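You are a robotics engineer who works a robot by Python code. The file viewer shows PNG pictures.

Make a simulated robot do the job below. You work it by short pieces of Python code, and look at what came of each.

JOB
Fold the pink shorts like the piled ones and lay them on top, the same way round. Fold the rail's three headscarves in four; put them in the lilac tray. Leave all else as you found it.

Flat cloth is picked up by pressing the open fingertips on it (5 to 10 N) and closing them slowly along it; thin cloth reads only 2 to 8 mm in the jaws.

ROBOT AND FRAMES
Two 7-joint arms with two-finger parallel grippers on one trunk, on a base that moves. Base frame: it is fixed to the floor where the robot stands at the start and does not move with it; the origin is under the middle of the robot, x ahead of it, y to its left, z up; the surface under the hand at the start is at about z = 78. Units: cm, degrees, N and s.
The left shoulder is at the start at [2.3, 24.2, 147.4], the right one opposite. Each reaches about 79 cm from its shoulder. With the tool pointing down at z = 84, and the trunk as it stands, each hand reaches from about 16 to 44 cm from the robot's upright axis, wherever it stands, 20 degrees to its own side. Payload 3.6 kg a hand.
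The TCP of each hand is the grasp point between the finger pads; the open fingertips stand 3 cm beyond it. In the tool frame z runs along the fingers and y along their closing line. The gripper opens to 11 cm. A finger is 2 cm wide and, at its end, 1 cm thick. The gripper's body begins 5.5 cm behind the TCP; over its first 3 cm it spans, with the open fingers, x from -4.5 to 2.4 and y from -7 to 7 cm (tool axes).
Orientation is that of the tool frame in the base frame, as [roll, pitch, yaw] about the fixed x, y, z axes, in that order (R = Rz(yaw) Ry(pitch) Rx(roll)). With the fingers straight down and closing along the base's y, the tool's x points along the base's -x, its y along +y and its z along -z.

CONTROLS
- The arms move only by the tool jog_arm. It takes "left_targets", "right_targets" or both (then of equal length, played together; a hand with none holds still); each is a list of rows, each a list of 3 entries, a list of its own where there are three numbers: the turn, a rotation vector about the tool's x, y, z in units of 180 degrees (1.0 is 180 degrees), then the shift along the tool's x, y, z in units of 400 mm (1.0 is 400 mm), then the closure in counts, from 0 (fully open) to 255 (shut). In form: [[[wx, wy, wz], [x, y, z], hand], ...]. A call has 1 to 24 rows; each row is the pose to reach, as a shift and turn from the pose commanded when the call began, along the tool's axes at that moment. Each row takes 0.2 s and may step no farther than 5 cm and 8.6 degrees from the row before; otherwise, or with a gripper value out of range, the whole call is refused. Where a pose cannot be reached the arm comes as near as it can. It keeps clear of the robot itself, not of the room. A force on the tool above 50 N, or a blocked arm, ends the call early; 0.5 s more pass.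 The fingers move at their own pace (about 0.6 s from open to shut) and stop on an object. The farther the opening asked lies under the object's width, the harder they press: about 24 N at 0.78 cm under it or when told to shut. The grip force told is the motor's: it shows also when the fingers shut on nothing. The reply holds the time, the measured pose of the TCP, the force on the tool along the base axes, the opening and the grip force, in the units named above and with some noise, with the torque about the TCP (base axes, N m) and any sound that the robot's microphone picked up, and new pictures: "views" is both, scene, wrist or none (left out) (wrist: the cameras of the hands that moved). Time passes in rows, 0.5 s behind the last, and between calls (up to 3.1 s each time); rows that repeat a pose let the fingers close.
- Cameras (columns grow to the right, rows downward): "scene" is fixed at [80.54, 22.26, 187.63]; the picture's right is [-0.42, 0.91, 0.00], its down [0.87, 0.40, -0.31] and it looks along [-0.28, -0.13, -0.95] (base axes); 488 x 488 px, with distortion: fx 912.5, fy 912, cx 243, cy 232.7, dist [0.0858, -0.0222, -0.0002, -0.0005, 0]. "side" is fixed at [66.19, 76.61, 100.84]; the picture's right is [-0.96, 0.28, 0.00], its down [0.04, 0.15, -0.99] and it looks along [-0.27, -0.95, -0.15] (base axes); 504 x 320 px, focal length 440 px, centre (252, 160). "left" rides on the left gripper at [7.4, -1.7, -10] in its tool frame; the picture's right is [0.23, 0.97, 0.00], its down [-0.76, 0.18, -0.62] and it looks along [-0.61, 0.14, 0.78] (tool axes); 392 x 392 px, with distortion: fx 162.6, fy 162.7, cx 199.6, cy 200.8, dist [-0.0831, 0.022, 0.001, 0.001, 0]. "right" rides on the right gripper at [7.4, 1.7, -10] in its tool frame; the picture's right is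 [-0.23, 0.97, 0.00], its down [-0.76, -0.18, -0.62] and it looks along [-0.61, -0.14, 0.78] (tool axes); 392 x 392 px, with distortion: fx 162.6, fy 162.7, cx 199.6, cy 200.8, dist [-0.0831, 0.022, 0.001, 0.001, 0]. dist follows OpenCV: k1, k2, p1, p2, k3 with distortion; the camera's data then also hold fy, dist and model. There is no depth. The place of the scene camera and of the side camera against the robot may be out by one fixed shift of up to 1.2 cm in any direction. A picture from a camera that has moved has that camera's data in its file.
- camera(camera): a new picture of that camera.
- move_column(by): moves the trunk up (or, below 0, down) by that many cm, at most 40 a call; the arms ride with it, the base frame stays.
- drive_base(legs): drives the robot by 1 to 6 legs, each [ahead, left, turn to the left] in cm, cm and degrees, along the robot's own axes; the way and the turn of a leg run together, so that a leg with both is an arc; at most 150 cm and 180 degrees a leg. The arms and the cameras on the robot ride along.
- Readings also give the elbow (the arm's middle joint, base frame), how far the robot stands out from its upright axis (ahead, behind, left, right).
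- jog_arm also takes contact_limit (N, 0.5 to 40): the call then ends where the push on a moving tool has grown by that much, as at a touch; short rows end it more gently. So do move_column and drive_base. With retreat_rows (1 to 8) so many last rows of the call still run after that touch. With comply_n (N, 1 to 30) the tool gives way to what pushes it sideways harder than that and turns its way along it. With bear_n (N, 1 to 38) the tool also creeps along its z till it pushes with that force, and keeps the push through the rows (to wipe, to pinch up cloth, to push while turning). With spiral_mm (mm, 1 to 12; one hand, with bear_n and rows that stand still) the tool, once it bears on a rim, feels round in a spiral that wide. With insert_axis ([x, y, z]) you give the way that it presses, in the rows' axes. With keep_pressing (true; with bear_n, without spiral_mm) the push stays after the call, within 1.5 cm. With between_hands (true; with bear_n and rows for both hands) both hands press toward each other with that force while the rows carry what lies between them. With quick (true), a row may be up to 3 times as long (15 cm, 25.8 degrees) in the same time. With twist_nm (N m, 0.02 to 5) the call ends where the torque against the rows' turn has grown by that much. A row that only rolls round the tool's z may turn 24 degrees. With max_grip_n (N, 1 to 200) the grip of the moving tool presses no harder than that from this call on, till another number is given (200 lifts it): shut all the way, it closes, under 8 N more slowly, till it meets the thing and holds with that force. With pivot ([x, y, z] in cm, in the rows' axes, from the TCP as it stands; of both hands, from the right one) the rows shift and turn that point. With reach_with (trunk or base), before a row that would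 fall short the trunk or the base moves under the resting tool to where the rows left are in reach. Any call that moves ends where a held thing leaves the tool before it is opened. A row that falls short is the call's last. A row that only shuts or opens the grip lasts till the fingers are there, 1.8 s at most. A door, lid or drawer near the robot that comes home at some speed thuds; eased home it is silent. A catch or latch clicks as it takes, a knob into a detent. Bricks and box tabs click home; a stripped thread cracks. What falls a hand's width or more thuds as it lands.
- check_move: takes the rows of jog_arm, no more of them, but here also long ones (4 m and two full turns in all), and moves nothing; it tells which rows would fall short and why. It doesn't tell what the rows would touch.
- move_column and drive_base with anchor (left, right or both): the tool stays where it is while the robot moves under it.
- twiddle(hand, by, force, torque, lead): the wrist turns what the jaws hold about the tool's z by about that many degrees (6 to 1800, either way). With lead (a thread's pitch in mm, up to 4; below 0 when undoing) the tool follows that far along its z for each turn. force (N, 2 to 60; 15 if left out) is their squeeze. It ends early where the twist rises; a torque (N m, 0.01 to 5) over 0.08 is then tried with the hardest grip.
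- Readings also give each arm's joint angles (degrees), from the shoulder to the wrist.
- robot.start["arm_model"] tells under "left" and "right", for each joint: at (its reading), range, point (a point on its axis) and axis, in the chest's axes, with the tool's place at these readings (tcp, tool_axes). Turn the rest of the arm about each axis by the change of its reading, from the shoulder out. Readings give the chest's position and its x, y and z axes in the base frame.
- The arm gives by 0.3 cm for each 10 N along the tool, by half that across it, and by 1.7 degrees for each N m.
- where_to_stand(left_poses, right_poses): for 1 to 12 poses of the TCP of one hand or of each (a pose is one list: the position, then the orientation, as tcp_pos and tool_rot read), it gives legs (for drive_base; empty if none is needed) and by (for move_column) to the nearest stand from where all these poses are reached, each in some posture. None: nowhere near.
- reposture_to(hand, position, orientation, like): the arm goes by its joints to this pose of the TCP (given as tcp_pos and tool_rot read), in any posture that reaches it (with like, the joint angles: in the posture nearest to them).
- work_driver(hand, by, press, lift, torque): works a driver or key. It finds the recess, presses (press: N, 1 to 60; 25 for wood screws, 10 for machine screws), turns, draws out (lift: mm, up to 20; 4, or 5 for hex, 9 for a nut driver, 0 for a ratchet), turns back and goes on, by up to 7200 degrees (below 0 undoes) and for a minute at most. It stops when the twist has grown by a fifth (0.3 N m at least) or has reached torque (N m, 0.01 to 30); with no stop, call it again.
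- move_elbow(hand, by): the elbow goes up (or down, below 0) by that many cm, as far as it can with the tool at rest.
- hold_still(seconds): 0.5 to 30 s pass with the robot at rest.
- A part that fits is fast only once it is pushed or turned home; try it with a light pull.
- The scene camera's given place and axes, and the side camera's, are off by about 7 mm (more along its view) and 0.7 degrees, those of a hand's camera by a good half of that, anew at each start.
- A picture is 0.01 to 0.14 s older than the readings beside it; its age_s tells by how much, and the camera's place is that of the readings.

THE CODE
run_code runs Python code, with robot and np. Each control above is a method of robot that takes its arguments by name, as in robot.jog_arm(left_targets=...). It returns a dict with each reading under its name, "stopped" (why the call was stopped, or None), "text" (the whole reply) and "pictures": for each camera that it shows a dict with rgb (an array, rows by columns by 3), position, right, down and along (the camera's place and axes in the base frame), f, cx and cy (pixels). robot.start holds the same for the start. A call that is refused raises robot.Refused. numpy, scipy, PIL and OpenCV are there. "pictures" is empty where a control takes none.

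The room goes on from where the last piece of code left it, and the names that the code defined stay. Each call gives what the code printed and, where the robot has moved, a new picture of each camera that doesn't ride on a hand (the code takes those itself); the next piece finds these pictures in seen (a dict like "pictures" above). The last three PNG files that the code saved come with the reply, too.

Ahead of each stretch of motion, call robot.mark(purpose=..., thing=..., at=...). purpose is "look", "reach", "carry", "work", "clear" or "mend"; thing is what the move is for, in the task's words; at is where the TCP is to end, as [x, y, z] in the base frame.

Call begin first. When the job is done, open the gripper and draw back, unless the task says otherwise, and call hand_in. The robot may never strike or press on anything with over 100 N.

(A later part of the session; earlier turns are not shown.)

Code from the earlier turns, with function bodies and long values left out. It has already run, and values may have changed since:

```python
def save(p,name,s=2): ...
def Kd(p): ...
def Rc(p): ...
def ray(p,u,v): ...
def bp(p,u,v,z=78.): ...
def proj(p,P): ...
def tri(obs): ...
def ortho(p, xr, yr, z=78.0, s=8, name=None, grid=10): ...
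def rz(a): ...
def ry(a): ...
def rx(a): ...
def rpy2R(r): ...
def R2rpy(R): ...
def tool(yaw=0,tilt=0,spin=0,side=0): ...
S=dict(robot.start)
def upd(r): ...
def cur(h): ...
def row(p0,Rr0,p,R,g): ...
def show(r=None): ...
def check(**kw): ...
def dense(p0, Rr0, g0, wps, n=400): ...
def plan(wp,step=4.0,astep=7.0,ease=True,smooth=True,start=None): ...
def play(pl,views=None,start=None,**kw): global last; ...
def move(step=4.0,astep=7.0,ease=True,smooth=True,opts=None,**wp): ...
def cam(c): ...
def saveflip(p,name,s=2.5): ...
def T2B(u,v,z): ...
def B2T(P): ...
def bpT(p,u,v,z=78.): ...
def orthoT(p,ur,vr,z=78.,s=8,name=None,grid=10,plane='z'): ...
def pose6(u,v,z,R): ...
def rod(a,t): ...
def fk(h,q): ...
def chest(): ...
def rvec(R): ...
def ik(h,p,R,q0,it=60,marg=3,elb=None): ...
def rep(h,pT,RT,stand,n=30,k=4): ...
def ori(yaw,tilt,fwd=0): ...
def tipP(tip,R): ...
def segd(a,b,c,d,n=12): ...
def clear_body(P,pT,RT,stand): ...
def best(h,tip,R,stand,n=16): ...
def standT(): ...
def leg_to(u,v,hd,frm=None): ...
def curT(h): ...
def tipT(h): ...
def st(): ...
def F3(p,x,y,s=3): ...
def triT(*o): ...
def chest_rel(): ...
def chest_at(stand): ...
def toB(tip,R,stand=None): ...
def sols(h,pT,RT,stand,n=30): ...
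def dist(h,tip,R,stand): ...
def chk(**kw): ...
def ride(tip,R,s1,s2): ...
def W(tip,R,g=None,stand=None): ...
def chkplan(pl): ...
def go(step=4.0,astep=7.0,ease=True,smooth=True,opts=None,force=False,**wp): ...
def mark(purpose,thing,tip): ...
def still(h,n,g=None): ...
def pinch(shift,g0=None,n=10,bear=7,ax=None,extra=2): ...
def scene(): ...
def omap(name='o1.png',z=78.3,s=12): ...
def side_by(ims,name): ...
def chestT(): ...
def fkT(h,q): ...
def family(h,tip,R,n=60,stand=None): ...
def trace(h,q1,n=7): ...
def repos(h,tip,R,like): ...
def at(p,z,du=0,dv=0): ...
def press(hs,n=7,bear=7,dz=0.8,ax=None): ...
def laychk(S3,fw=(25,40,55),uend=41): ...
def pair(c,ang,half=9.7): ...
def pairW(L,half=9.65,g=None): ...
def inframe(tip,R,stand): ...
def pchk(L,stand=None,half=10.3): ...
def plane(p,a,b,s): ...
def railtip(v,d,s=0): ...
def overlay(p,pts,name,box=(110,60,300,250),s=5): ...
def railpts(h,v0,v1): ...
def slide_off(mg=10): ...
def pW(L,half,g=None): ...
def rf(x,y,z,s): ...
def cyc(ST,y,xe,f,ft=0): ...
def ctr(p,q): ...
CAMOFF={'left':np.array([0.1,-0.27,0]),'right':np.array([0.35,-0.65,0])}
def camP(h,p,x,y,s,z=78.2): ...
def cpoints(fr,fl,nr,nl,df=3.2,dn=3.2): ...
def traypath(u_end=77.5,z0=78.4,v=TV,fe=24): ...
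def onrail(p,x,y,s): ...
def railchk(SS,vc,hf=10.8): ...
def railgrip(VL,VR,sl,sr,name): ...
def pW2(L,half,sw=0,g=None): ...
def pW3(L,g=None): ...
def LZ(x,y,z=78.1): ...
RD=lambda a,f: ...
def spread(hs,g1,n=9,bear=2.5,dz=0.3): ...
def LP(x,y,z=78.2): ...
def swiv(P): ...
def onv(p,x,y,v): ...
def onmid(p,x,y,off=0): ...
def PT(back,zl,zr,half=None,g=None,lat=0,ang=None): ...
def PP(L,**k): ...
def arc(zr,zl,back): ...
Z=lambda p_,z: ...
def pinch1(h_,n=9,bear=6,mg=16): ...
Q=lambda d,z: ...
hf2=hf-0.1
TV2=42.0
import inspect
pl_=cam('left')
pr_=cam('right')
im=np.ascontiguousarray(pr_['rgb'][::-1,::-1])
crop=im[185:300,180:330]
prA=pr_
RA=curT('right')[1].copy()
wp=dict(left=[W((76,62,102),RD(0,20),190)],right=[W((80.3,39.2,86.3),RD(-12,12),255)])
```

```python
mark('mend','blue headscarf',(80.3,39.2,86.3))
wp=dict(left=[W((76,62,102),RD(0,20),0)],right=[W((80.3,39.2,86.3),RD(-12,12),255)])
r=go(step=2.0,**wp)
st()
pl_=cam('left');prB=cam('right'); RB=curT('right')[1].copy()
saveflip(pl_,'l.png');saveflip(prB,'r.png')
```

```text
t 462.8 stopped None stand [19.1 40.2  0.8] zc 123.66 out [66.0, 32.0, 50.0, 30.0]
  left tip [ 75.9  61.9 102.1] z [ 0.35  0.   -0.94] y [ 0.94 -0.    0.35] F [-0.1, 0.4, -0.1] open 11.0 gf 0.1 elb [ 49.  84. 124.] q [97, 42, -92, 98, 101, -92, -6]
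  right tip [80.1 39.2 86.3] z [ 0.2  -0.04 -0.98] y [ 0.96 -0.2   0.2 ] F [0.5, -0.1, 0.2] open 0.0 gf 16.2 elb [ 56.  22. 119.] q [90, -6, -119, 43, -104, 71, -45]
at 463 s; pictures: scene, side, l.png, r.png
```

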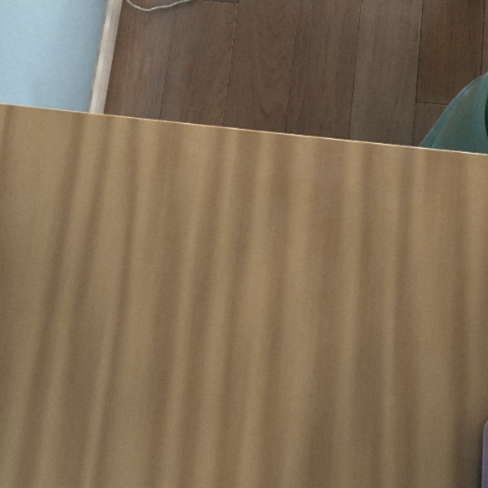

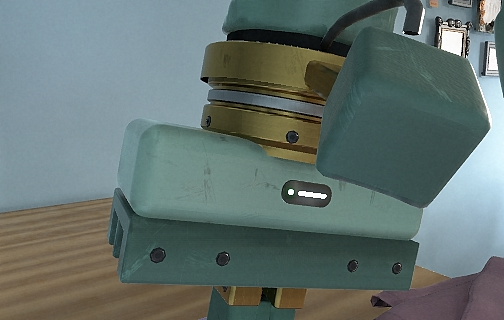

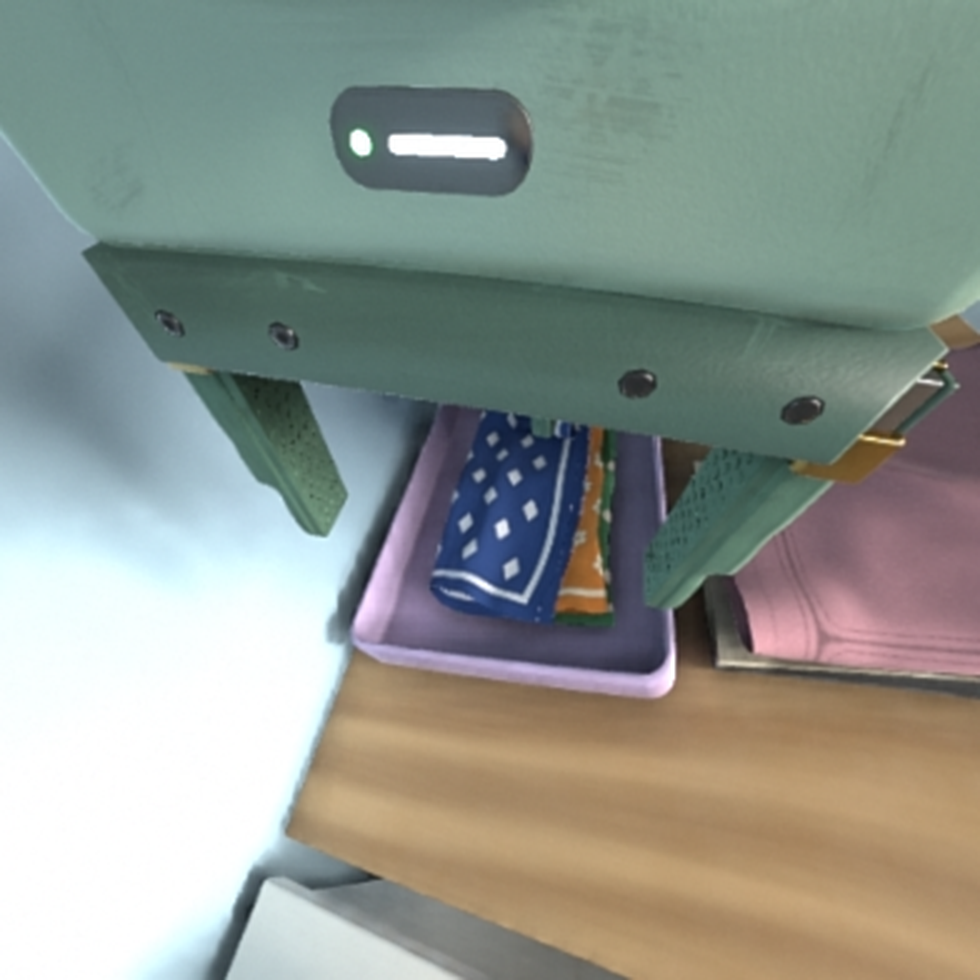

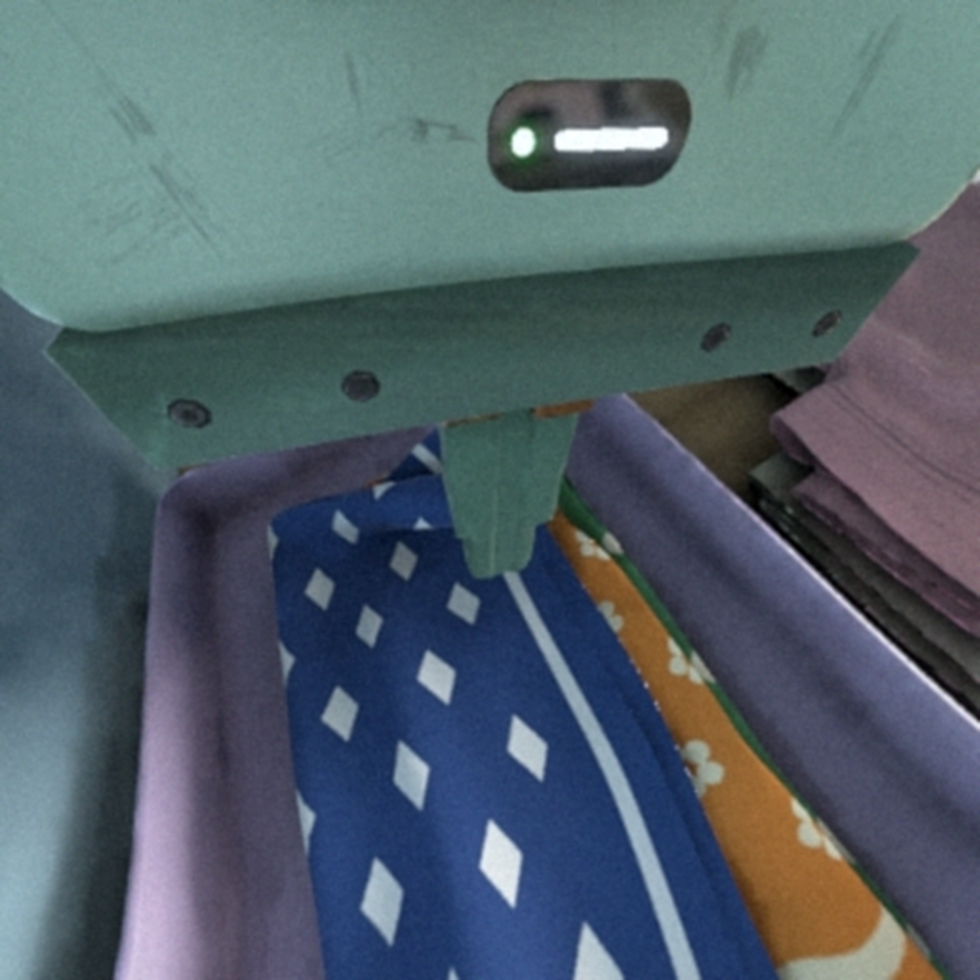

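```python
pairs={'d1':((661,721),(463,603)),'d2':((599,661),(404,560)),'d3':((640,800),(436,677)),'d4':((572,730),(369,625)),'d5':((733,890),(527,747)),'flapdia':((545,625),(345,525)),'flapedge':((620,641),(422,523)),'flaptop':((582,600),(383,488)),'lowstripe':((613,555),(418,449))}
import copy
def corr(p,R,h):
    q=dict(p); off=R@CAMOFF[h]; q['position']=np.array(p['position'],float)-(np.array(T2B(*off))-np.array(T2B(0,0,0))); return q
qa=corr(prA,RA,'right'); qb=corr(prB,RB,'right')
for n,(a,b) in pairs.items():
    print(n,triT(F3(prA,*a,2.5),F3(prB,*b,2.5)),triT(F3(qa,*a,2.5),F3(qb,*b,2.5)))
```

```text
d1 (array([82. , 38.8, 80.3]), array([0.1, 0.1])) (array([82.6, 38.4, 80.7]), array([0.08, 0.08]))
d2 (array([83.9, 35.1, 80.3]), array([0.12, 0.12])) (array([84.5, 34.7, 80.6]), array([0.09, 0.09]))
d3 (array([84.3, 41.6, 81.2]), array([0.13, 0.13])) (array([84.8, 41.2, 81.7]), array([0.1, 0.1]))
d4 (array([86.4, 38. , 81.2]), array([0.12, 0.12])) (array([86.9, 37.6, 81.6]), array([0.08, 0.08]))
d5 (array([82.1, 45.5, 79.7]), array([0.13, 0.13])) (array([82.6, 45. , 80.4]), array([0.12, 0.12]))
flapdia (array([85.8, 32.6, 82.1]), array([0.16, 0.16])) (array([86.4, 32.2, 82.4]), array([0.12, 0.12]))
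flapedge (array([82.1, 34.9, 82.3]), array([0.07, 0.07])) (array([82.7, 34.5, 82.7]), array([0.05, 0.05]))
flaptop (array([83.1, 32.4, 83.2]), array([0.12, 0.12])) (array([83.6, 32.1, 83.5]), array([0.1, 0.1]))
lowstripe (array([80.6, 30.7, 82.9]), array([0.11, 0.11])) (array([81.1, 30.3, 83.1]), array([0.09, 0.09]))
at 463 s; pictures: none, as the robot has not moved
```

```python
Rr=RD(-12,12)
path=[(80.2,38.7,81.4),(79.4,36,81.6),(78.8,34,82.2),(78.2,32,83.1),(77.5,28.3,83.9)]
wp=dict(right=[W(p,Rr,255) for p in path])
print(chkplan(plan(wp,0.9,7,True,True))[:200])
mark('mend','blue headscarf',path[-1])
r=go(step=0.9,opts=dict(contact_limit=4),**wp)
st()
pl_=cam('left');pr_=cam('right')
saveflip(pl_,'l.png');saveflip(pr_,'r.png')
```

```text
every row is in reach
t 469.8 stopped None stand [19.1 40.2  0.8] zc 123.66 out [63.0, 32.0, 50.0, 38.0]
  left tip [ 75.9  62.  102. ] z [ 0.34  0.   -0.94] y [ 0.94 -0.    0.34] F [-0.1, 0.2, 0.0] open 11.0 gf 0.0 elb [ 49.  84. 124.] q [97, 42, -92, 98, 101, -92, -6]
  right tip [77.6 28.2 83.9] z [ 0.21 -0.05 -0.98] y [ 0.96 -0.21  0.21] F [0.2, 0.3, 0.1] open 0.0 gf 16.6 elb [ 56.  11. 120.] q [93, 14, -123, 69, -110, 62, -34]
at 470 s; pictures: scene, side, l.png, r.png
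```

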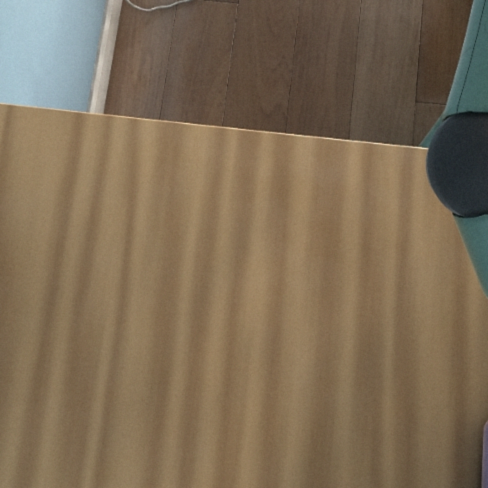

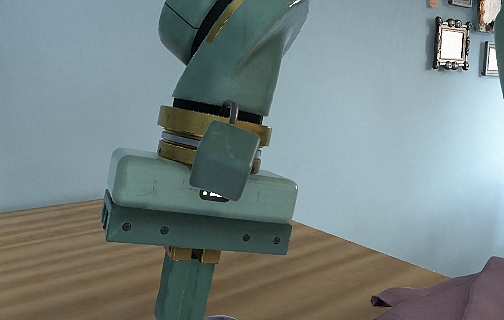

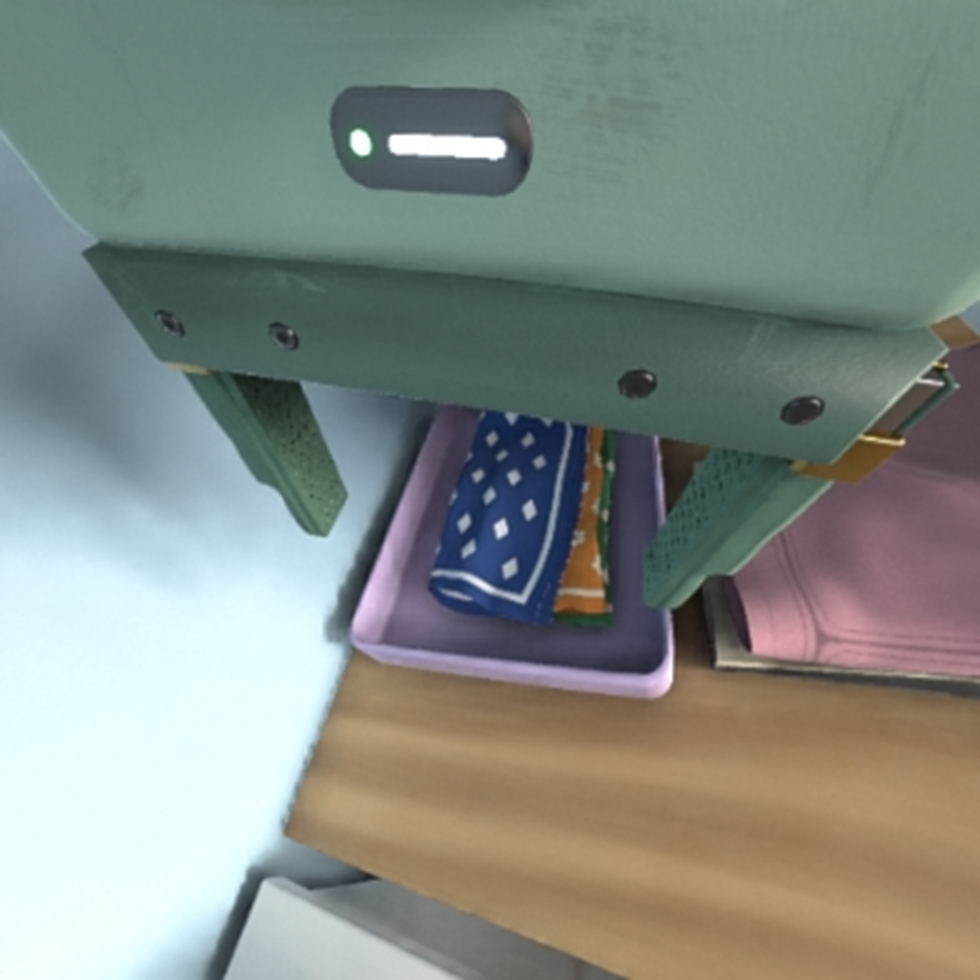

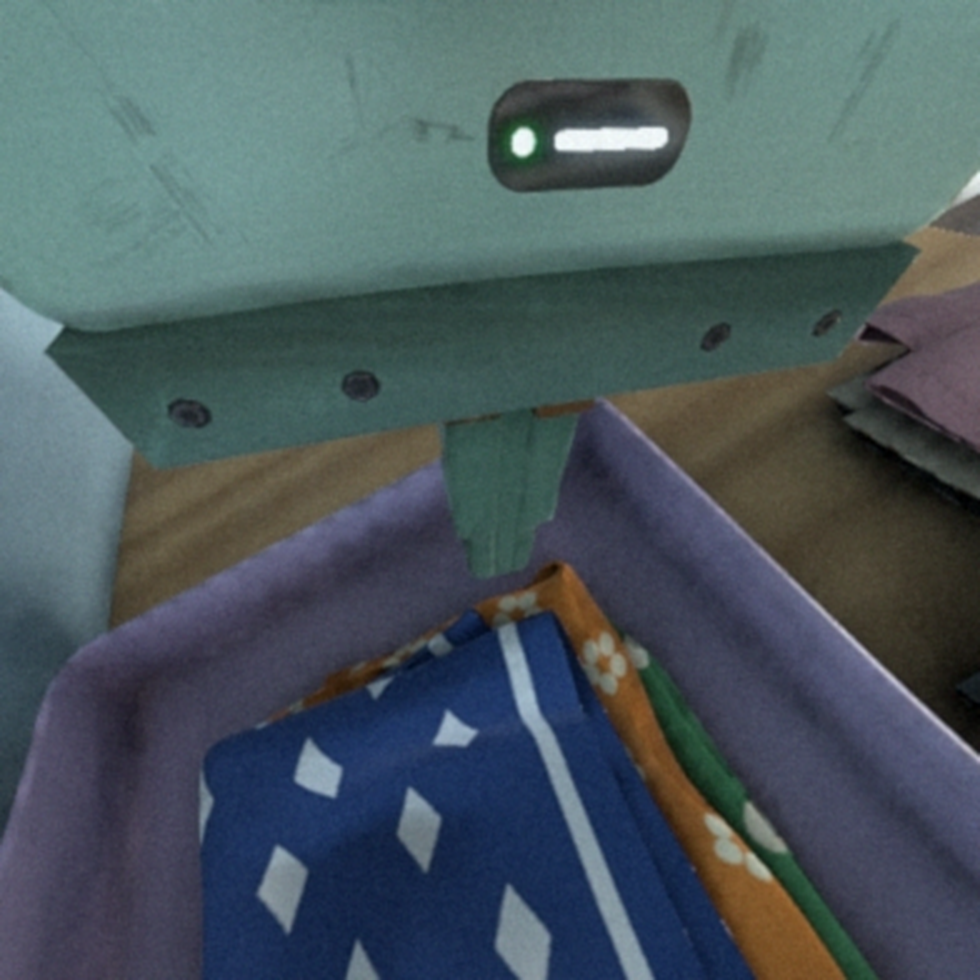

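```python
mark('clear','blue headscarf',(76,30,102))
r=go(step=2.5,right=[W((77.4,28.3,89),RD(-9,14),220),W((76,30,102),RD(0,20),0)])
st()
pl_=cam('left');pr_=cam('right')
saveflip(pl_,'l.png');saveflip(pr_,'r.png')
im=np.ascontiguousarray(pr_['rgb'][::-1,::-1]); save(im[190:392,140:340],'crop.png',5)
```

```text
t 472.1 stopped None stand [19.1 40.2  0.8] zc 123.58 out [63.0, 32.0, 50.0, 41.0]
  left tip [ 75.9  61.9 102. ] z [ 0.34  0.   -0.94] y [ 0.94 -0.    0.34] F [0.0, 0.1, -0.1] open 11.0 gf 0.1 elb [ 49.  84. 124.] q [97, 42, -92, 98, 101, -92, -6]
  right tip [ 76.   30.  102.1] z [ 0.34  0.   -0.94] y [ 0.94 -0.    0.34] F [0.0, 0.2, 0.1] open 10.94 gf 0.0 elb [ 54.   7. 133.] q [118, 22, -121, 94, -109, 70, -38]
at 472 s; pictures: scene, side, l.png, r.png, crop.png
```

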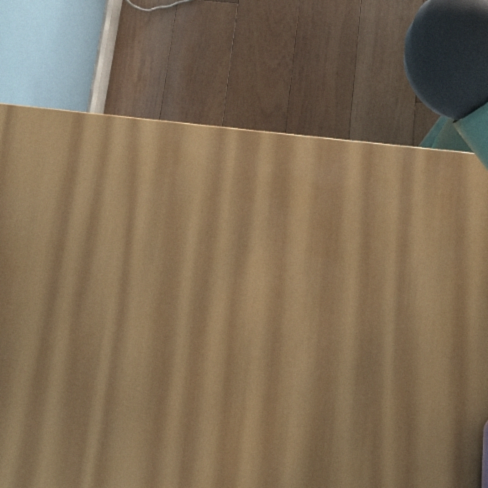

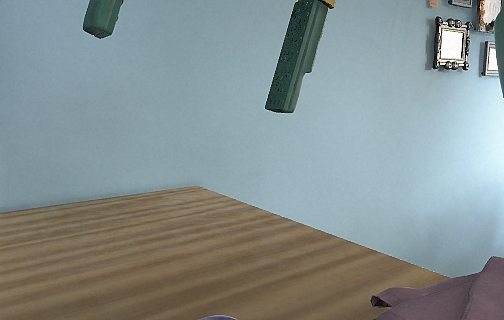

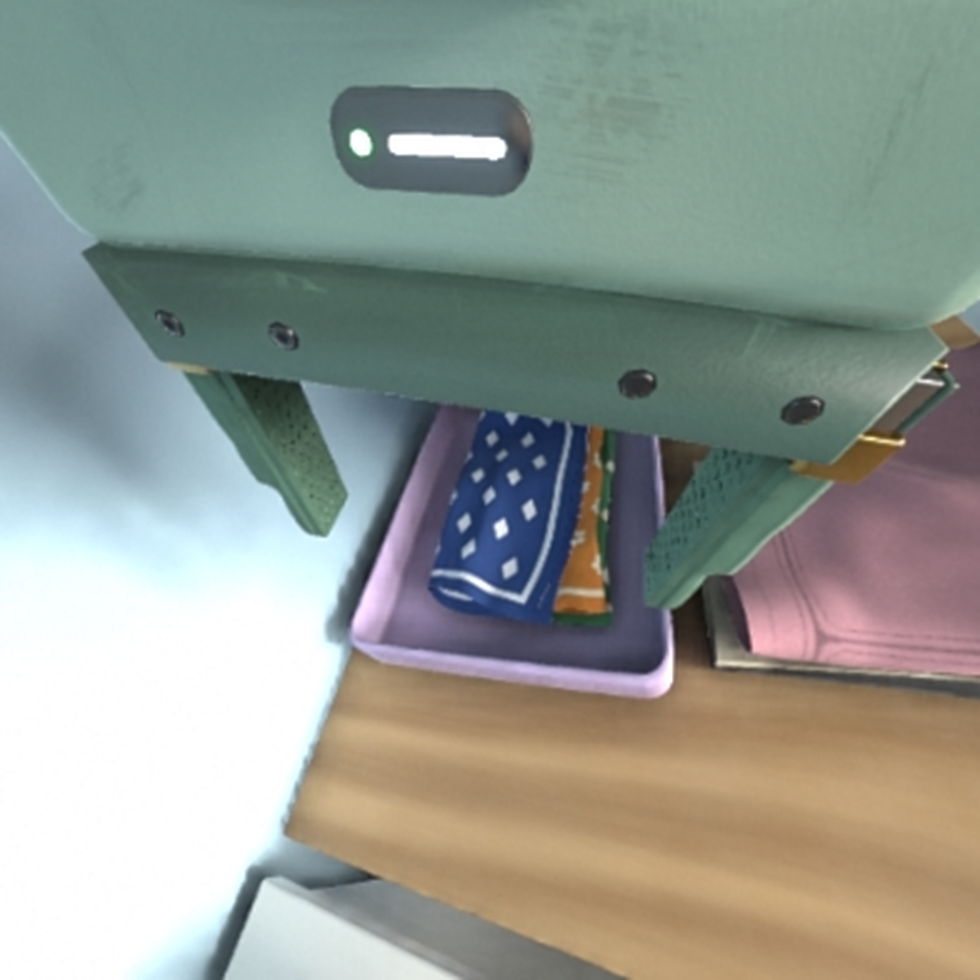

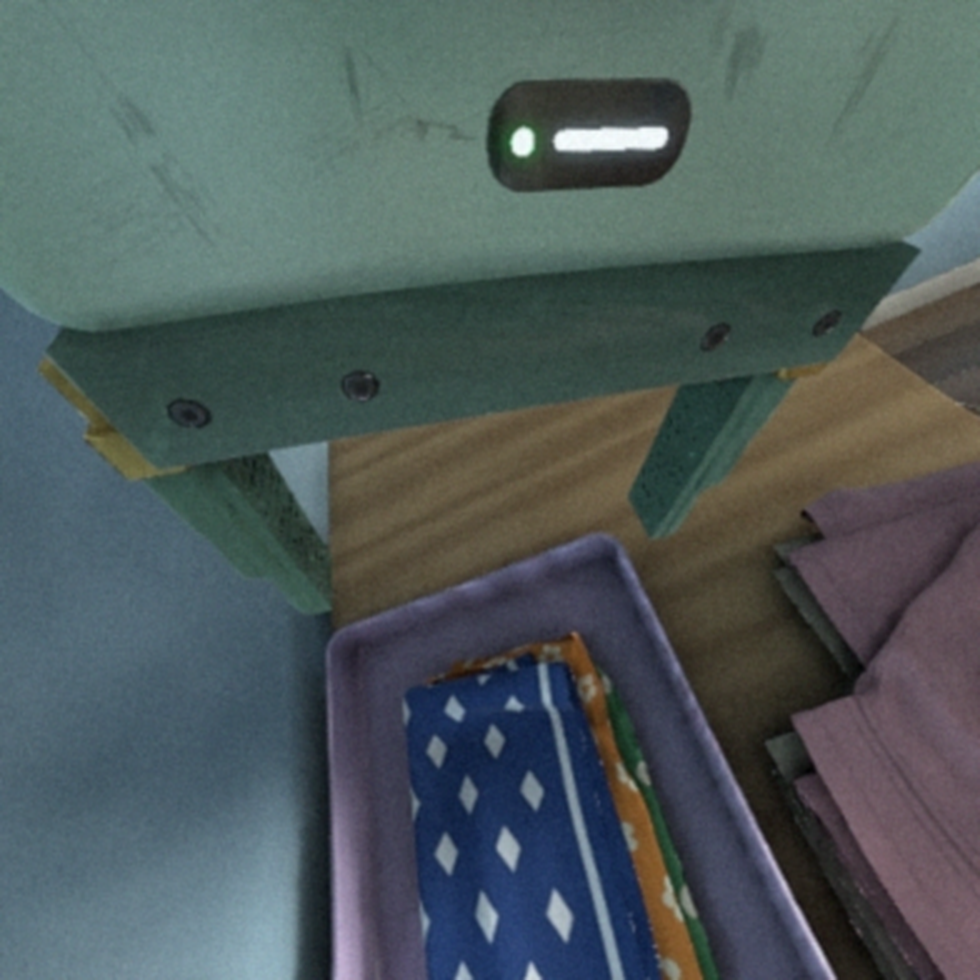

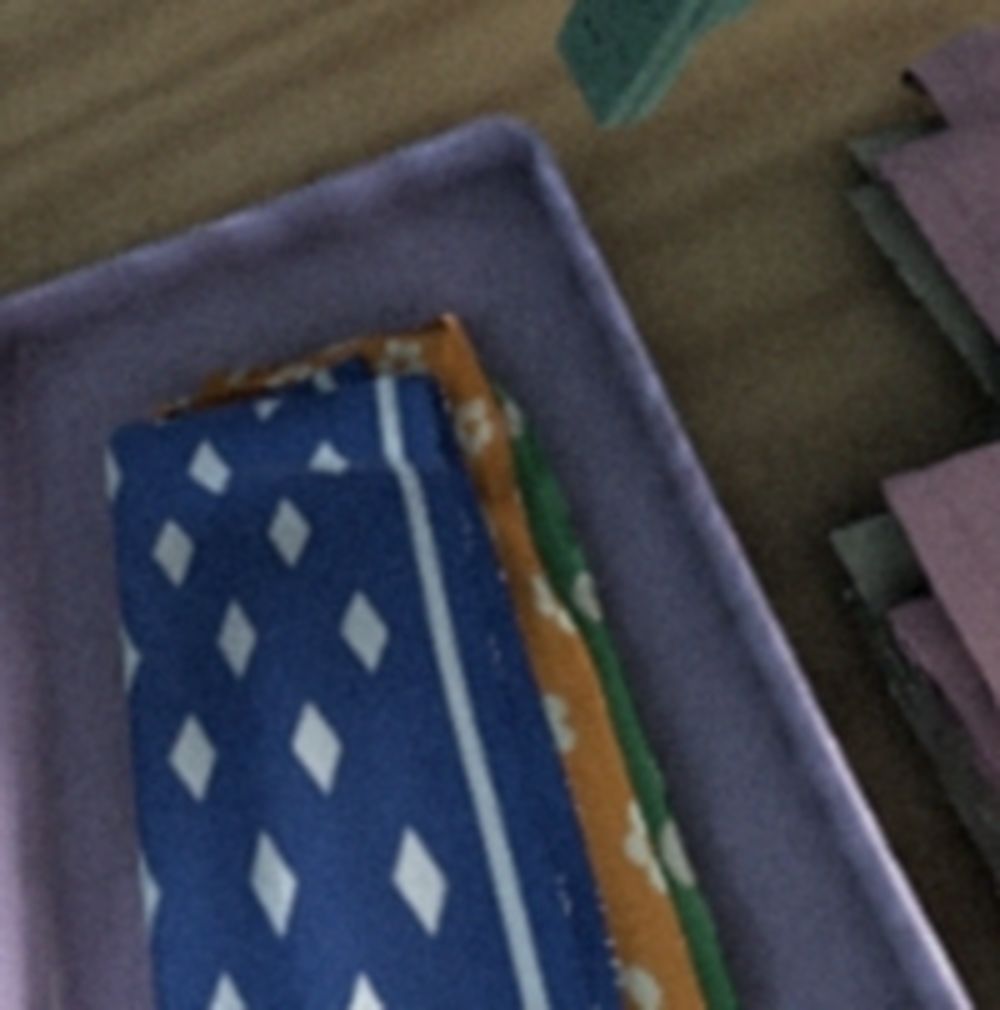

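```python
for (u,z,f) in [(62,110,20),(64,108,20),(60,108,15),(66,108,20)]:
    wp=dict(left=[W((u,62,z),RD(0,f),0)],right=[W((u,30,z),RD(0,f),0)])
    t=chkplan(plan(wp,3.5,7,True,True)); print(u,z,f,t[:200])
    if 'every row' in t: break
if 'every row' in t:
    mark('clear','headscarves and pink shorts',(u,30,z))
    r=go(step=3.5,**wp)
    st()
    pl_=cam('left');pr_=cam('right')
    saveflip(pl_,'l.png');saveflip(pr_,'r.png')
```

```text
62 110 20 every row is in reach
t 473.8 stopped None stand [19.1 40.2  0.8] zc 123.54 out [50.0, 32.0, 54.0, 45.0]
  left tip [ 62.1  62.  110. ] z [ 0.34 -0.   -0.94] y [0.94 0.   0.34] F [0.4, 0.5, 0.1] open 11.0 gf 0.0 elb [ 44.  89. 129.] q [112, 55, -93, 129, 118, -105, 17]
  right tip [ 62.1  30.  110. ] z [ 0.35 -0.   -0.94] y [0.94 0.   0.35] F [-0.1, 0.4, 0.2] open 10.94 gf 0.0 elb [ 48.   3. 140.] q [135, 30, -117, 125, -109, 80, -22]
at 474 s; pictures: scene, side, l.png, r.png
```

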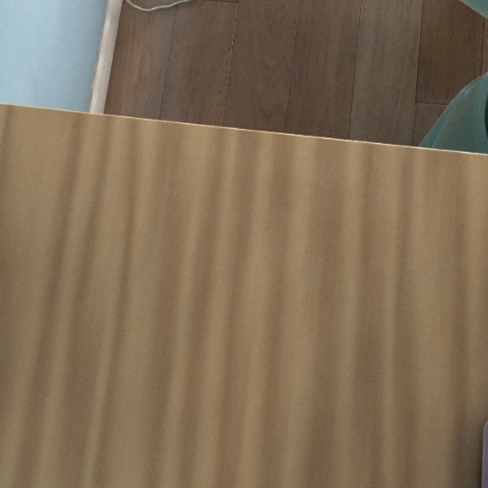

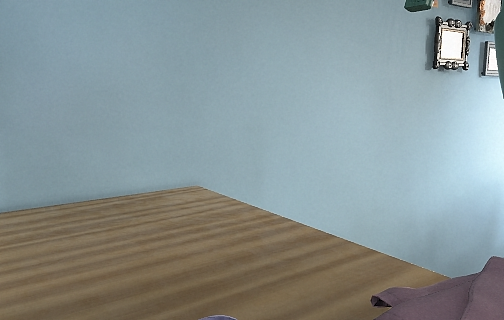

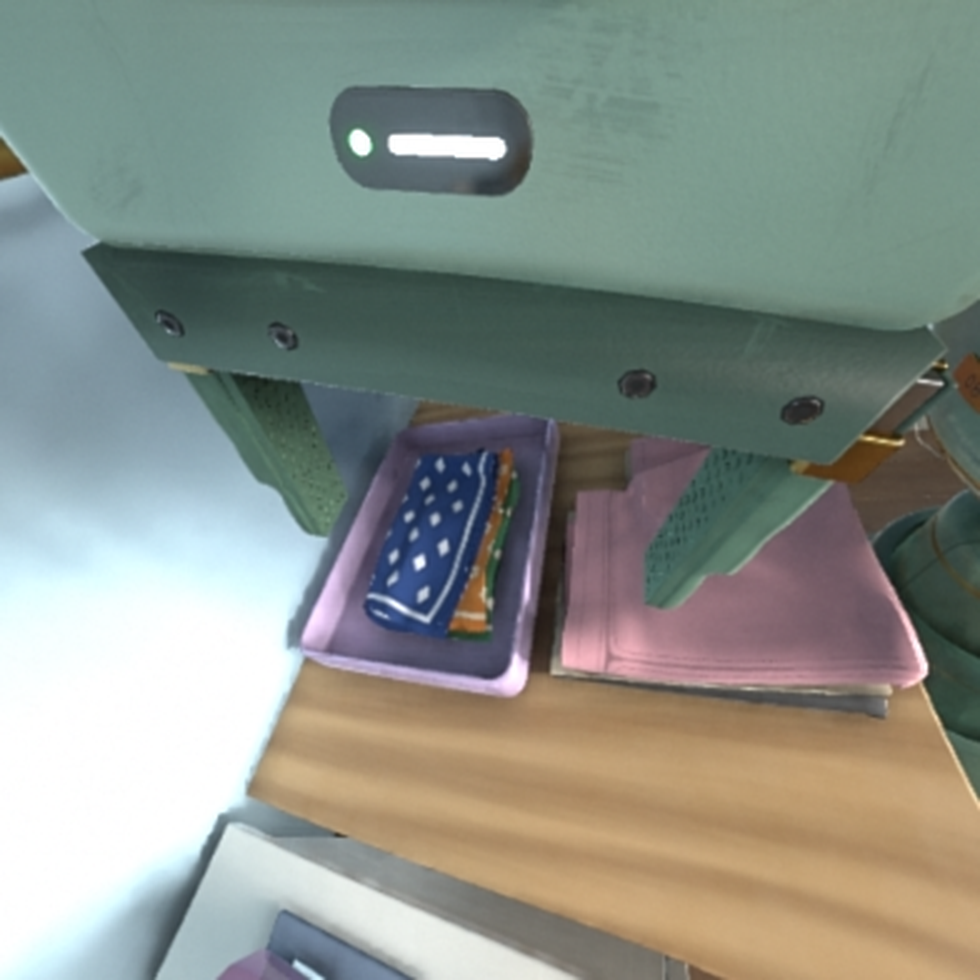

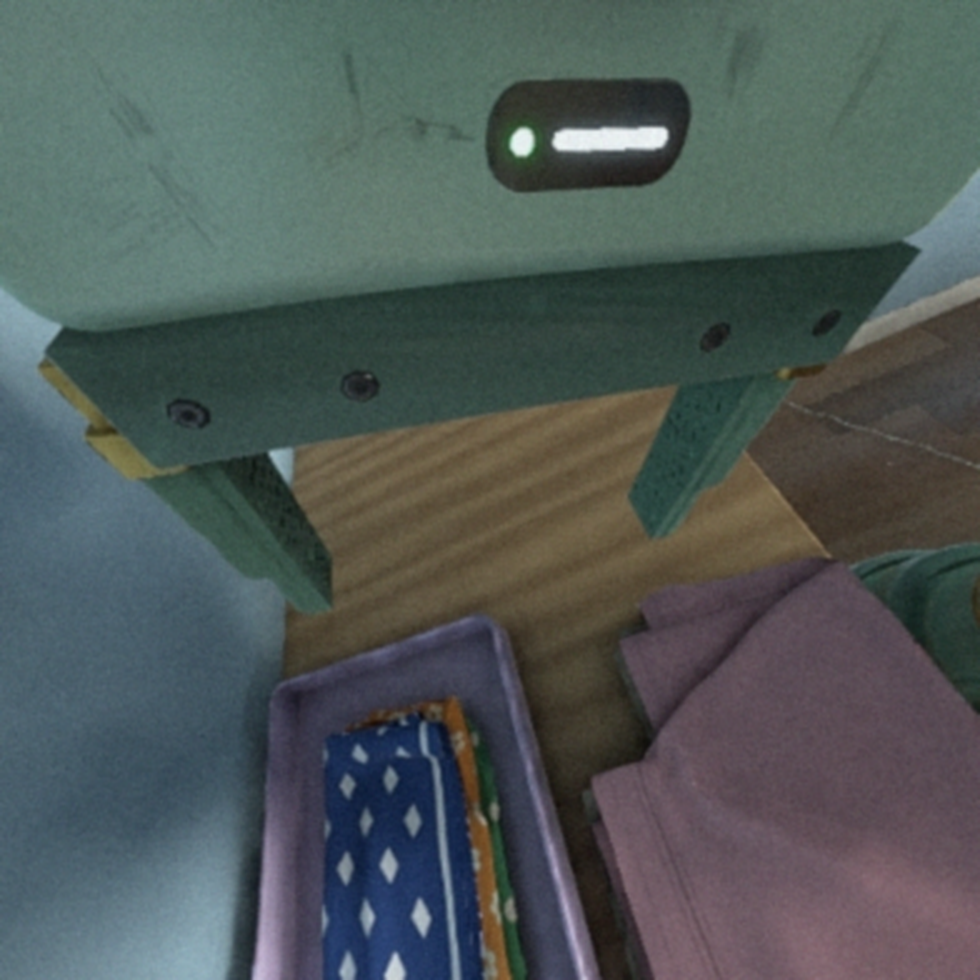

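Request:
hand_in()

```text
Handed in.
```

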